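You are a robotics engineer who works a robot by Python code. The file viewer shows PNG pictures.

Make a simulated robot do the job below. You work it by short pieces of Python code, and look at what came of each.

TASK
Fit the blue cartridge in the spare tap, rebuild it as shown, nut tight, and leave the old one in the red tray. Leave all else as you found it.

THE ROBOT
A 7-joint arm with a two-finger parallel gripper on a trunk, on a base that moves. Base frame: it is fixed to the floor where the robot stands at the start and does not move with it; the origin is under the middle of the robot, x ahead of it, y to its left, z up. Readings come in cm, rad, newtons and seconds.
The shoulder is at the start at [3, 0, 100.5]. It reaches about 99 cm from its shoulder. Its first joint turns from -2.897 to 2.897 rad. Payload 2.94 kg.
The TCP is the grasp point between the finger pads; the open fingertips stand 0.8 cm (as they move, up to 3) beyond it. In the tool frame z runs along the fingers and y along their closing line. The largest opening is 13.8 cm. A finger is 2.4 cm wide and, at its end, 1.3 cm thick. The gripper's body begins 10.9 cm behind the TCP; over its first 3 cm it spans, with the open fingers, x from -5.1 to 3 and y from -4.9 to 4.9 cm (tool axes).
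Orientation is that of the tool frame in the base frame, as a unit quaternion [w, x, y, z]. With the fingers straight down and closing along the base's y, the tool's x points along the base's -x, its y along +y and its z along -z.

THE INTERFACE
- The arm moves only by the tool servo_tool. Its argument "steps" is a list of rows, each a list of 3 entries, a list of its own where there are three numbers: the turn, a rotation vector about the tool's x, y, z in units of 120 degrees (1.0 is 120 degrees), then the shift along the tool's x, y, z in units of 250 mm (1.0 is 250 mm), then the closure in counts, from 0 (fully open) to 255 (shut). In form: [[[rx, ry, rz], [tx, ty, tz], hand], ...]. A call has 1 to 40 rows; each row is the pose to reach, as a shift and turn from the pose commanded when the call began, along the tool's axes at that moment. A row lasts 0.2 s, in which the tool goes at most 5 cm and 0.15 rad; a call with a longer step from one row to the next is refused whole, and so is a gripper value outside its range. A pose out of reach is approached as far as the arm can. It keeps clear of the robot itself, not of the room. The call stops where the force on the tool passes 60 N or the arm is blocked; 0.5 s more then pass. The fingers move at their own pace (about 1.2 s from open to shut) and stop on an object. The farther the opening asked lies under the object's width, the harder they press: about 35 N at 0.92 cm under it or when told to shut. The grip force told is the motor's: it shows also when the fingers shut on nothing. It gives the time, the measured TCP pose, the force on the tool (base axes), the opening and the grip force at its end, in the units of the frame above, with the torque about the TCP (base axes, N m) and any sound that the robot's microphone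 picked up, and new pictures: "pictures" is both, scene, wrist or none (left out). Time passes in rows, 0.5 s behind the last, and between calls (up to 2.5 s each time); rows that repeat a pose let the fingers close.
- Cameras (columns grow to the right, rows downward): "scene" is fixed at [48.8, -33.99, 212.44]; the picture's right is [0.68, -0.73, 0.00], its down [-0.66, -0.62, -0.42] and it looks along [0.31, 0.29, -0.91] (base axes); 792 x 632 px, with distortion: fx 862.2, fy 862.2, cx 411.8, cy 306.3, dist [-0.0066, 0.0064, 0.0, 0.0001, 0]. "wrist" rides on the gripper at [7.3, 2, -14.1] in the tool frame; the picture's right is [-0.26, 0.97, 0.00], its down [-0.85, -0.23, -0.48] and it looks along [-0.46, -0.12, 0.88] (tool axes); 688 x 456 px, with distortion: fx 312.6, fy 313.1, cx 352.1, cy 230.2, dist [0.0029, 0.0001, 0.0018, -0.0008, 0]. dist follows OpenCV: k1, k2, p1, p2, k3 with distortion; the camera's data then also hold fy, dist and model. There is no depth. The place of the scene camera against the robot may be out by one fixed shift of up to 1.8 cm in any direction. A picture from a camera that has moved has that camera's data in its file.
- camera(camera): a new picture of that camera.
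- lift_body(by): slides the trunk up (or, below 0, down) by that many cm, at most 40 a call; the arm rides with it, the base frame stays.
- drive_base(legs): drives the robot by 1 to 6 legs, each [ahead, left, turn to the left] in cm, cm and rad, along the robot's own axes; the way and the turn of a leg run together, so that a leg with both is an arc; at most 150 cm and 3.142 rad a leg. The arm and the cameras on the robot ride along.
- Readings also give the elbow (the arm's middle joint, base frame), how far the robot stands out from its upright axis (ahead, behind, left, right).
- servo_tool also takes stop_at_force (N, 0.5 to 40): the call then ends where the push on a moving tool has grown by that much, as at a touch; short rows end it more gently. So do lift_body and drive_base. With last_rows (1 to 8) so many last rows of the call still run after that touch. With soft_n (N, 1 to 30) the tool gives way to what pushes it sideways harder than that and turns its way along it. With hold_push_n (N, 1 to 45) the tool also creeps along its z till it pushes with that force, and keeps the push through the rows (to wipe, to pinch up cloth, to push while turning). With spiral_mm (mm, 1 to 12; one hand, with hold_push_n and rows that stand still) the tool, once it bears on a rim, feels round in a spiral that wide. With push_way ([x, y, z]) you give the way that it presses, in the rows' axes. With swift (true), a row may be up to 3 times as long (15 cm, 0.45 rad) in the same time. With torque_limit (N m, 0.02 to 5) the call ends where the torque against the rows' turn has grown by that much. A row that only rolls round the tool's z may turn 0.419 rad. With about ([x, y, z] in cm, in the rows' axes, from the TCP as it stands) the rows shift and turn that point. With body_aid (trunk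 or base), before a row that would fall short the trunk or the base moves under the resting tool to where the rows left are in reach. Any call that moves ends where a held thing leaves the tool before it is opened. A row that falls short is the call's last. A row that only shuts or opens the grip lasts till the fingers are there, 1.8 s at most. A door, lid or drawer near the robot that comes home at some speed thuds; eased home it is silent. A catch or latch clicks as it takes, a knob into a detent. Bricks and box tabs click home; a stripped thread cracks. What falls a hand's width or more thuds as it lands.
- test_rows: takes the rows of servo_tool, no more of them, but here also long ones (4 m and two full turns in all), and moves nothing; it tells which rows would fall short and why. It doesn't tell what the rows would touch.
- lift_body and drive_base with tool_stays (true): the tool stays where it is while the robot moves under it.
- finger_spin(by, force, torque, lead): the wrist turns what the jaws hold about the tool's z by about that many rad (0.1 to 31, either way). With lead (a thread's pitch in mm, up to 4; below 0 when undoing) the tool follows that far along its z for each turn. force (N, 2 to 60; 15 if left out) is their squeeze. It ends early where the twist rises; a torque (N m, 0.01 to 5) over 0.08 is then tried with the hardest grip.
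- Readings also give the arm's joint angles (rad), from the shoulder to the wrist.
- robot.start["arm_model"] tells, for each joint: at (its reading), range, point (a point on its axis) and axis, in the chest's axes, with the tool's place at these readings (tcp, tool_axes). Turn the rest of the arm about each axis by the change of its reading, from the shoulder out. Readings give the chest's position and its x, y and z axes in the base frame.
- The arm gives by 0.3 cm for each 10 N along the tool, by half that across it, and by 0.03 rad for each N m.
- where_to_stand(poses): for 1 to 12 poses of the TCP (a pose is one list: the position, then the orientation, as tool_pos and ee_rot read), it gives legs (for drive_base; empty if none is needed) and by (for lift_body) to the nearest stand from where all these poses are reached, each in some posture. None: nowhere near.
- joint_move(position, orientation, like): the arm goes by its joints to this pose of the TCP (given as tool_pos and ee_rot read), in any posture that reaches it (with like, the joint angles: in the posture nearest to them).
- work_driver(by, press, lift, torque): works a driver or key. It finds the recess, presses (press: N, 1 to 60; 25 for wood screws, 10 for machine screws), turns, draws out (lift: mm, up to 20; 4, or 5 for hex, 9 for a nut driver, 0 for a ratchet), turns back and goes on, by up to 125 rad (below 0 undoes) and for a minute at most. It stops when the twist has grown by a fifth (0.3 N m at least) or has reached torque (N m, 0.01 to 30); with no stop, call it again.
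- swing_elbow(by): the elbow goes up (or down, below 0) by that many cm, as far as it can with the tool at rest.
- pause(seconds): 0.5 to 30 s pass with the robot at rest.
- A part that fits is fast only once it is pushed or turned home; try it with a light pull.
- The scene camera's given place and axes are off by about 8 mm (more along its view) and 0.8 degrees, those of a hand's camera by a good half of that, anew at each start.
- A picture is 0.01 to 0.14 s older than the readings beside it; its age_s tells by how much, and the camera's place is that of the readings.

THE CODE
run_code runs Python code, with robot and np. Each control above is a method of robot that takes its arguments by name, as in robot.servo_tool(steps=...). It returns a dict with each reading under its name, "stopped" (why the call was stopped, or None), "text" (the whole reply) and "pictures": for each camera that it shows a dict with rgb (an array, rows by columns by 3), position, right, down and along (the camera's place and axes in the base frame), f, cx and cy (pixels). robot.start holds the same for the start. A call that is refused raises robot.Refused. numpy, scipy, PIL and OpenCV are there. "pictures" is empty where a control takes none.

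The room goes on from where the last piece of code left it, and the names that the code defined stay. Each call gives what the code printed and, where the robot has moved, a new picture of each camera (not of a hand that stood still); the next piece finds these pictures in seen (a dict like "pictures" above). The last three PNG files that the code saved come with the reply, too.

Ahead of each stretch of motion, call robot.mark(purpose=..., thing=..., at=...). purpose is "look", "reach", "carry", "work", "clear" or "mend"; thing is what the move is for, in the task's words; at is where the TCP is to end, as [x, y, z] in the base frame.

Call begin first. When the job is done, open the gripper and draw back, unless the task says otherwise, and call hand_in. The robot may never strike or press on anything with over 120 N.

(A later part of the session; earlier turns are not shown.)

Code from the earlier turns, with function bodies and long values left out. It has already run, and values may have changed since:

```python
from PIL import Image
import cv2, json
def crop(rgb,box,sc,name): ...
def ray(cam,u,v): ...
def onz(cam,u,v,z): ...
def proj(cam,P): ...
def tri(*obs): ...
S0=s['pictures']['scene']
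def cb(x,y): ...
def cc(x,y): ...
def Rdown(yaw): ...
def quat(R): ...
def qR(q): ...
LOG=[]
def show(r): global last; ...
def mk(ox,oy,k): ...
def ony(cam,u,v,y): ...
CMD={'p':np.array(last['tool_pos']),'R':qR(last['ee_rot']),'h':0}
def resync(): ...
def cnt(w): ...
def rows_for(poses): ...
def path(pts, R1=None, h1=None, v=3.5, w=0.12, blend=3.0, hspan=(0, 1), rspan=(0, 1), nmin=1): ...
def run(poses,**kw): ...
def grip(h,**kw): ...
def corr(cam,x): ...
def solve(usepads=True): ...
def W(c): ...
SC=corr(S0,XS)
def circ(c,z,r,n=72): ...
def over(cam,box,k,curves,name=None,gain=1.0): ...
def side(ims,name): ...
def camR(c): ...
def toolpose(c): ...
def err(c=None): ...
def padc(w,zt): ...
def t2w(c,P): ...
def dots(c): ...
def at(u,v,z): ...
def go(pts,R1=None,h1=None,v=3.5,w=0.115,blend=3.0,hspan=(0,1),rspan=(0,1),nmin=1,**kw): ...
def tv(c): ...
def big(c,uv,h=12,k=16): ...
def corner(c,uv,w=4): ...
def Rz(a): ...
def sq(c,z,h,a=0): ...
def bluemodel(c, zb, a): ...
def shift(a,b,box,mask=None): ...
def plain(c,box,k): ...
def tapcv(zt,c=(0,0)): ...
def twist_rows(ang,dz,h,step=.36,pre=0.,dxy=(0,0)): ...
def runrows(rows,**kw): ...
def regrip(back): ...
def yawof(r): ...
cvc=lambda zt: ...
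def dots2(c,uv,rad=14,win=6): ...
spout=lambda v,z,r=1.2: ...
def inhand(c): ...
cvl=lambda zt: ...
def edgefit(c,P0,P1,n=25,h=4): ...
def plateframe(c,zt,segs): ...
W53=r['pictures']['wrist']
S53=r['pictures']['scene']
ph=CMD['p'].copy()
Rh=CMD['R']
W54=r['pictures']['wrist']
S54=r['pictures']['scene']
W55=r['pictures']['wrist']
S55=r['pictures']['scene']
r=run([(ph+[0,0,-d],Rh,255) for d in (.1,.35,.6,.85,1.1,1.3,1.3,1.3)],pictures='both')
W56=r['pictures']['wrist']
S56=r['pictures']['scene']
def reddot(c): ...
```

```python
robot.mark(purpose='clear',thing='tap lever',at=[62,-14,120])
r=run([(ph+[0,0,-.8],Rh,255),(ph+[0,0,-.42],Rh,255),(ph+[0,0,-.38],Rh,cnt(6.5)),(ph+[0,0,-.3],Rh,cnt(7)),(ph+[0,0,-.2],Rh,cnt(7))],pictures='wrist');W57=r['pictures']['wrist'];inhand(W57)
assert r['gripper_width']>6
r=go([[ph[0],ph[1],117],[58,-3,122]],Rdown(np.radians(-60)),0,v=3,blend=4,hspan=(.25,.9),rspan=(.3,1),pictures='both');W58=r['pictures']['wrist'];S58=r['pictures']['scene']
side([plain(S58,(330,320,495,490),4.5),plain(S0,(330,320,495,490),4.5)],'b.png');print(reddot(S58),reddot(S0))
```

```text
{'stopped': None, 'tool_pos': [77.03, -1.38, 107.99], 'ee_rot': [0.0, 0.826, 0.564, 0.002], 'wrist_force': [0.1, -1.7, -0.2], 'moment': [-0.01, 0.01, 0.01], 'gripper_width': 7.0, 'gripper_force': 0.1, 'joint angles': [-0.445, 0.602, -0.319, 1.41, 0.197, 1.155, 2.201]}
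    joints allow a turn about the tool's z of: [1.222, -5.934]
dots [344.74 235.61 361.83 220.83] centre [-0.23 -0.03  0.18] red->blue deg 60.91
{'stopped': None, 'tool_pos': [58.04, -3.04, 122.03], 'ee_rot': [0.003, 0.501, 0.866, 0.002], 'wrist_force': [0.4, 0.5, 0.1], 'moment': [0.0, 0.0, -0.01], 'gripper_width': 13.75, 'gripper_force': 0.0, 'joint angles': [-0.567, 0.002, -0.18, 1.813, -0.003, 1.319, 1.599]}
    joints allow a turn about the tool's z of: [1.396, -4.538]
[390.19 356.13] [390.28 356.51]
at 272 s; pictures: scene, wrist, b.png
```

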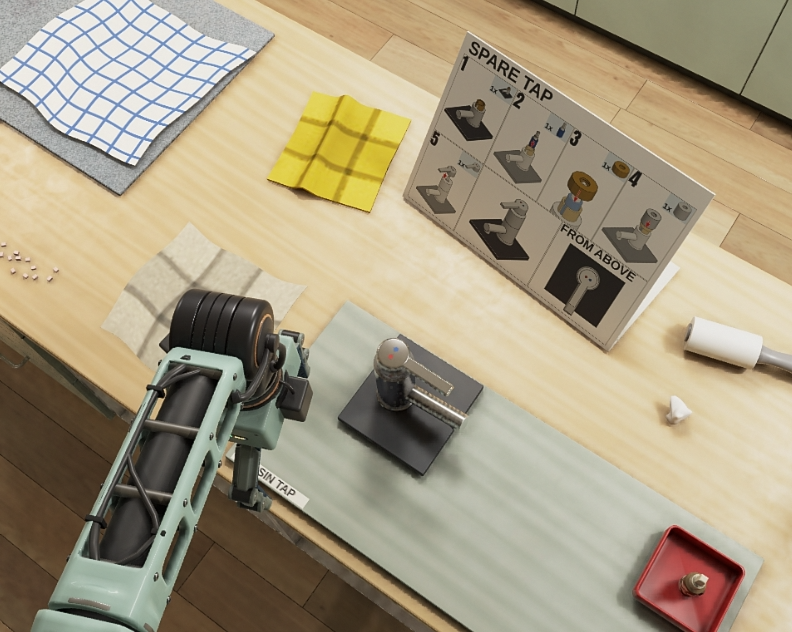

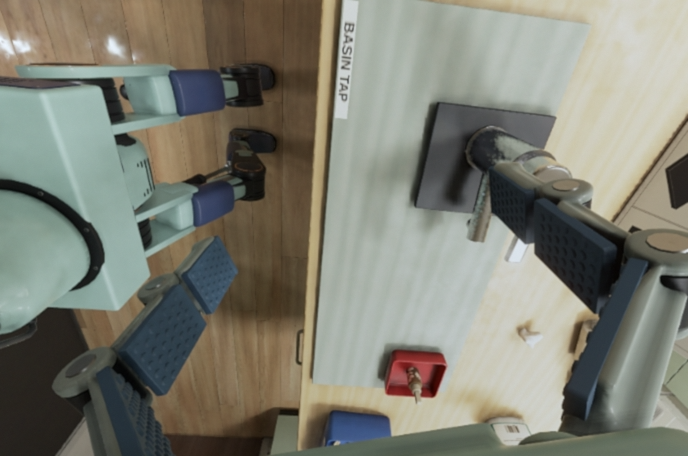

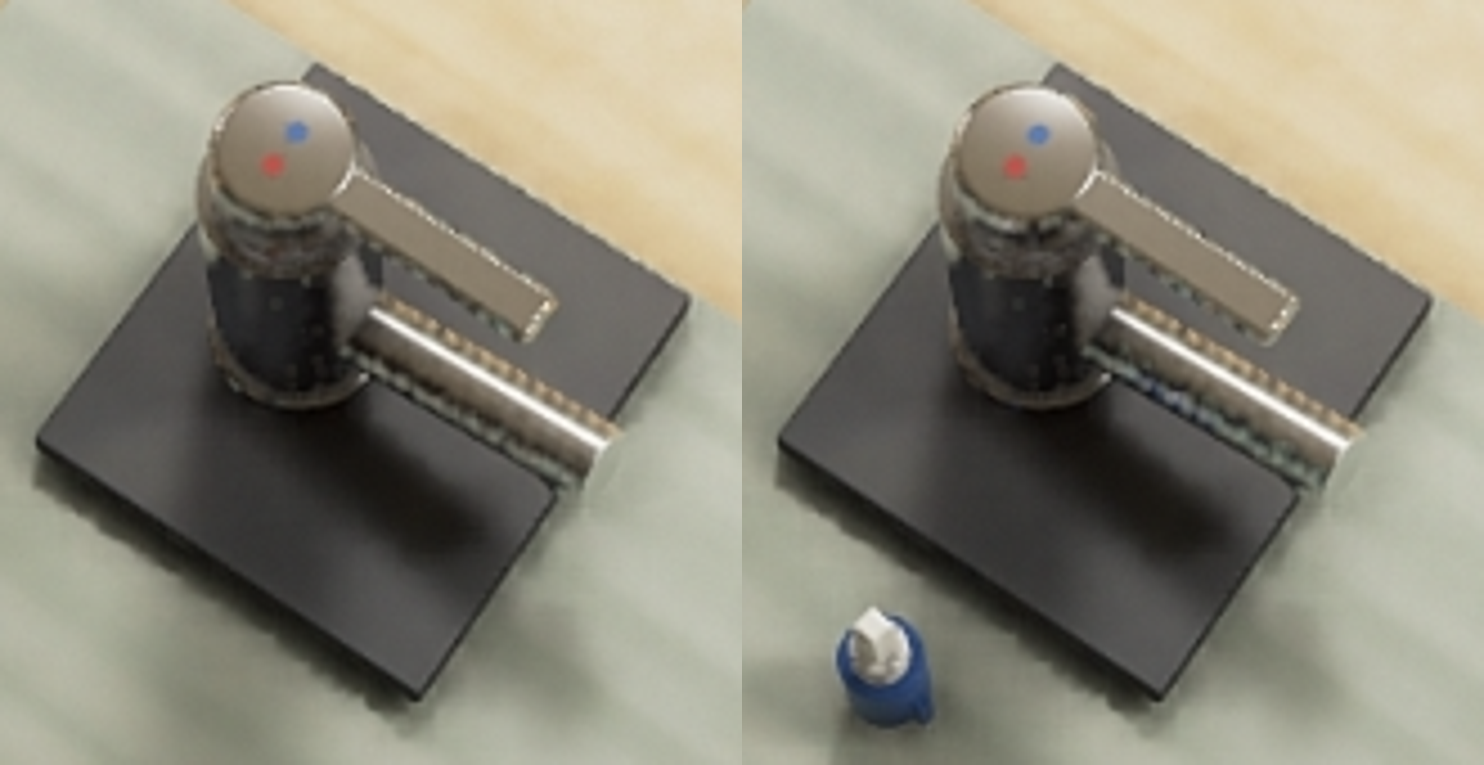

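```python
print([(r_['clock'],l) for r_ in LOG for l in r_['text'].split('\n') if l.startswith('heard')])
a=S58['rgb'].astype(float);b=S0['rgb'].astype(float);a*=np.median(b/np.maximum(a,1),axis=(0,1))
d=np.abs(cv2.GaussianBlur(a-b,(0,0),1)).max(2)
Image.fromarray(np.clip(d*5,0,255).astype(np.uint8)).save('a.png')
crop(S58['rgb'],(620,510,770,632),6,'b.png')
```

```text
[(15.8, 'heard: thud'), (23.9, 'heard: pop'), (240.7, 'heard: snap')]
at 272 s; pictures: a.png, b.png
```

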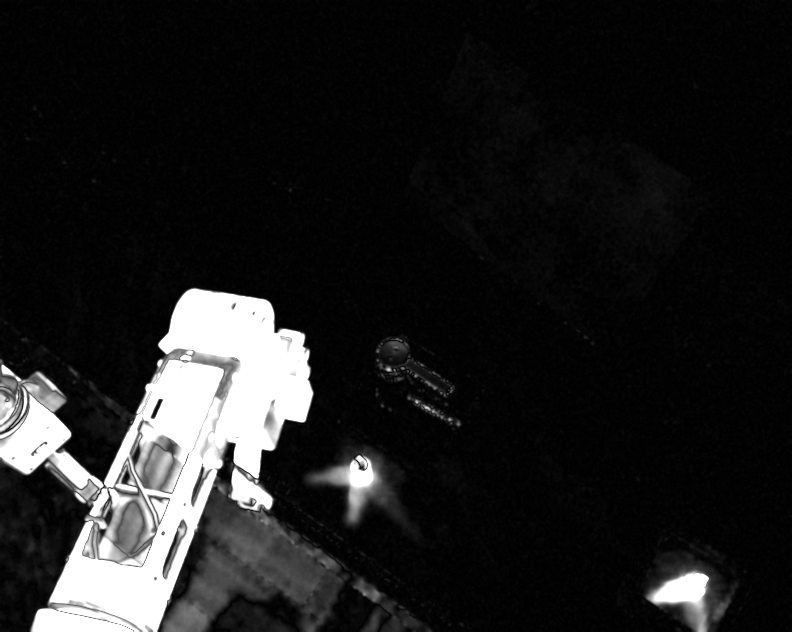

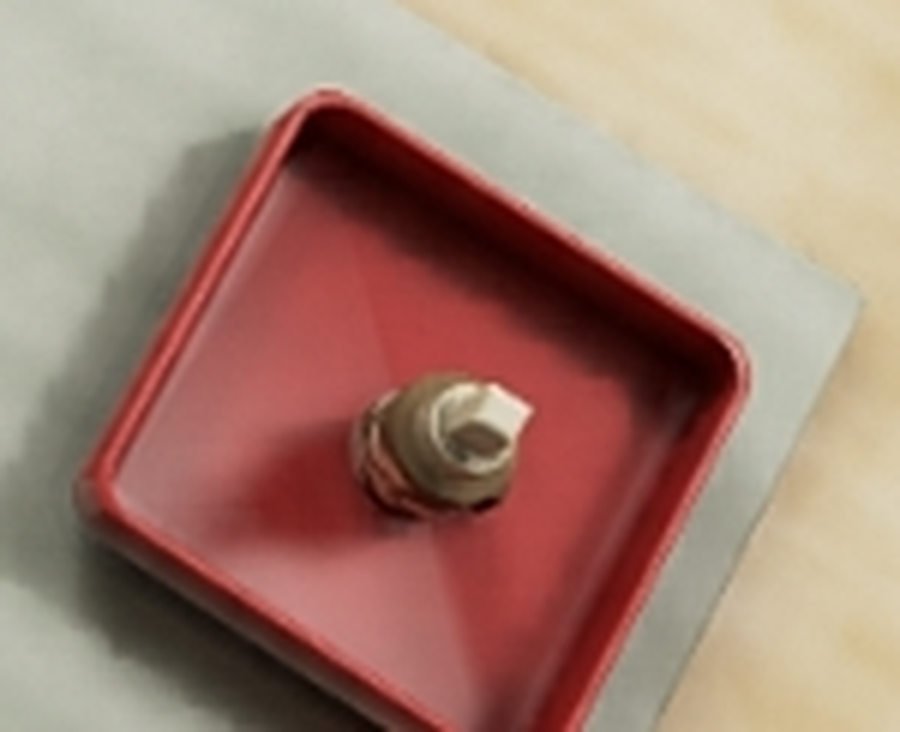

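Request:
hand_in()

```text
Handed in.
```

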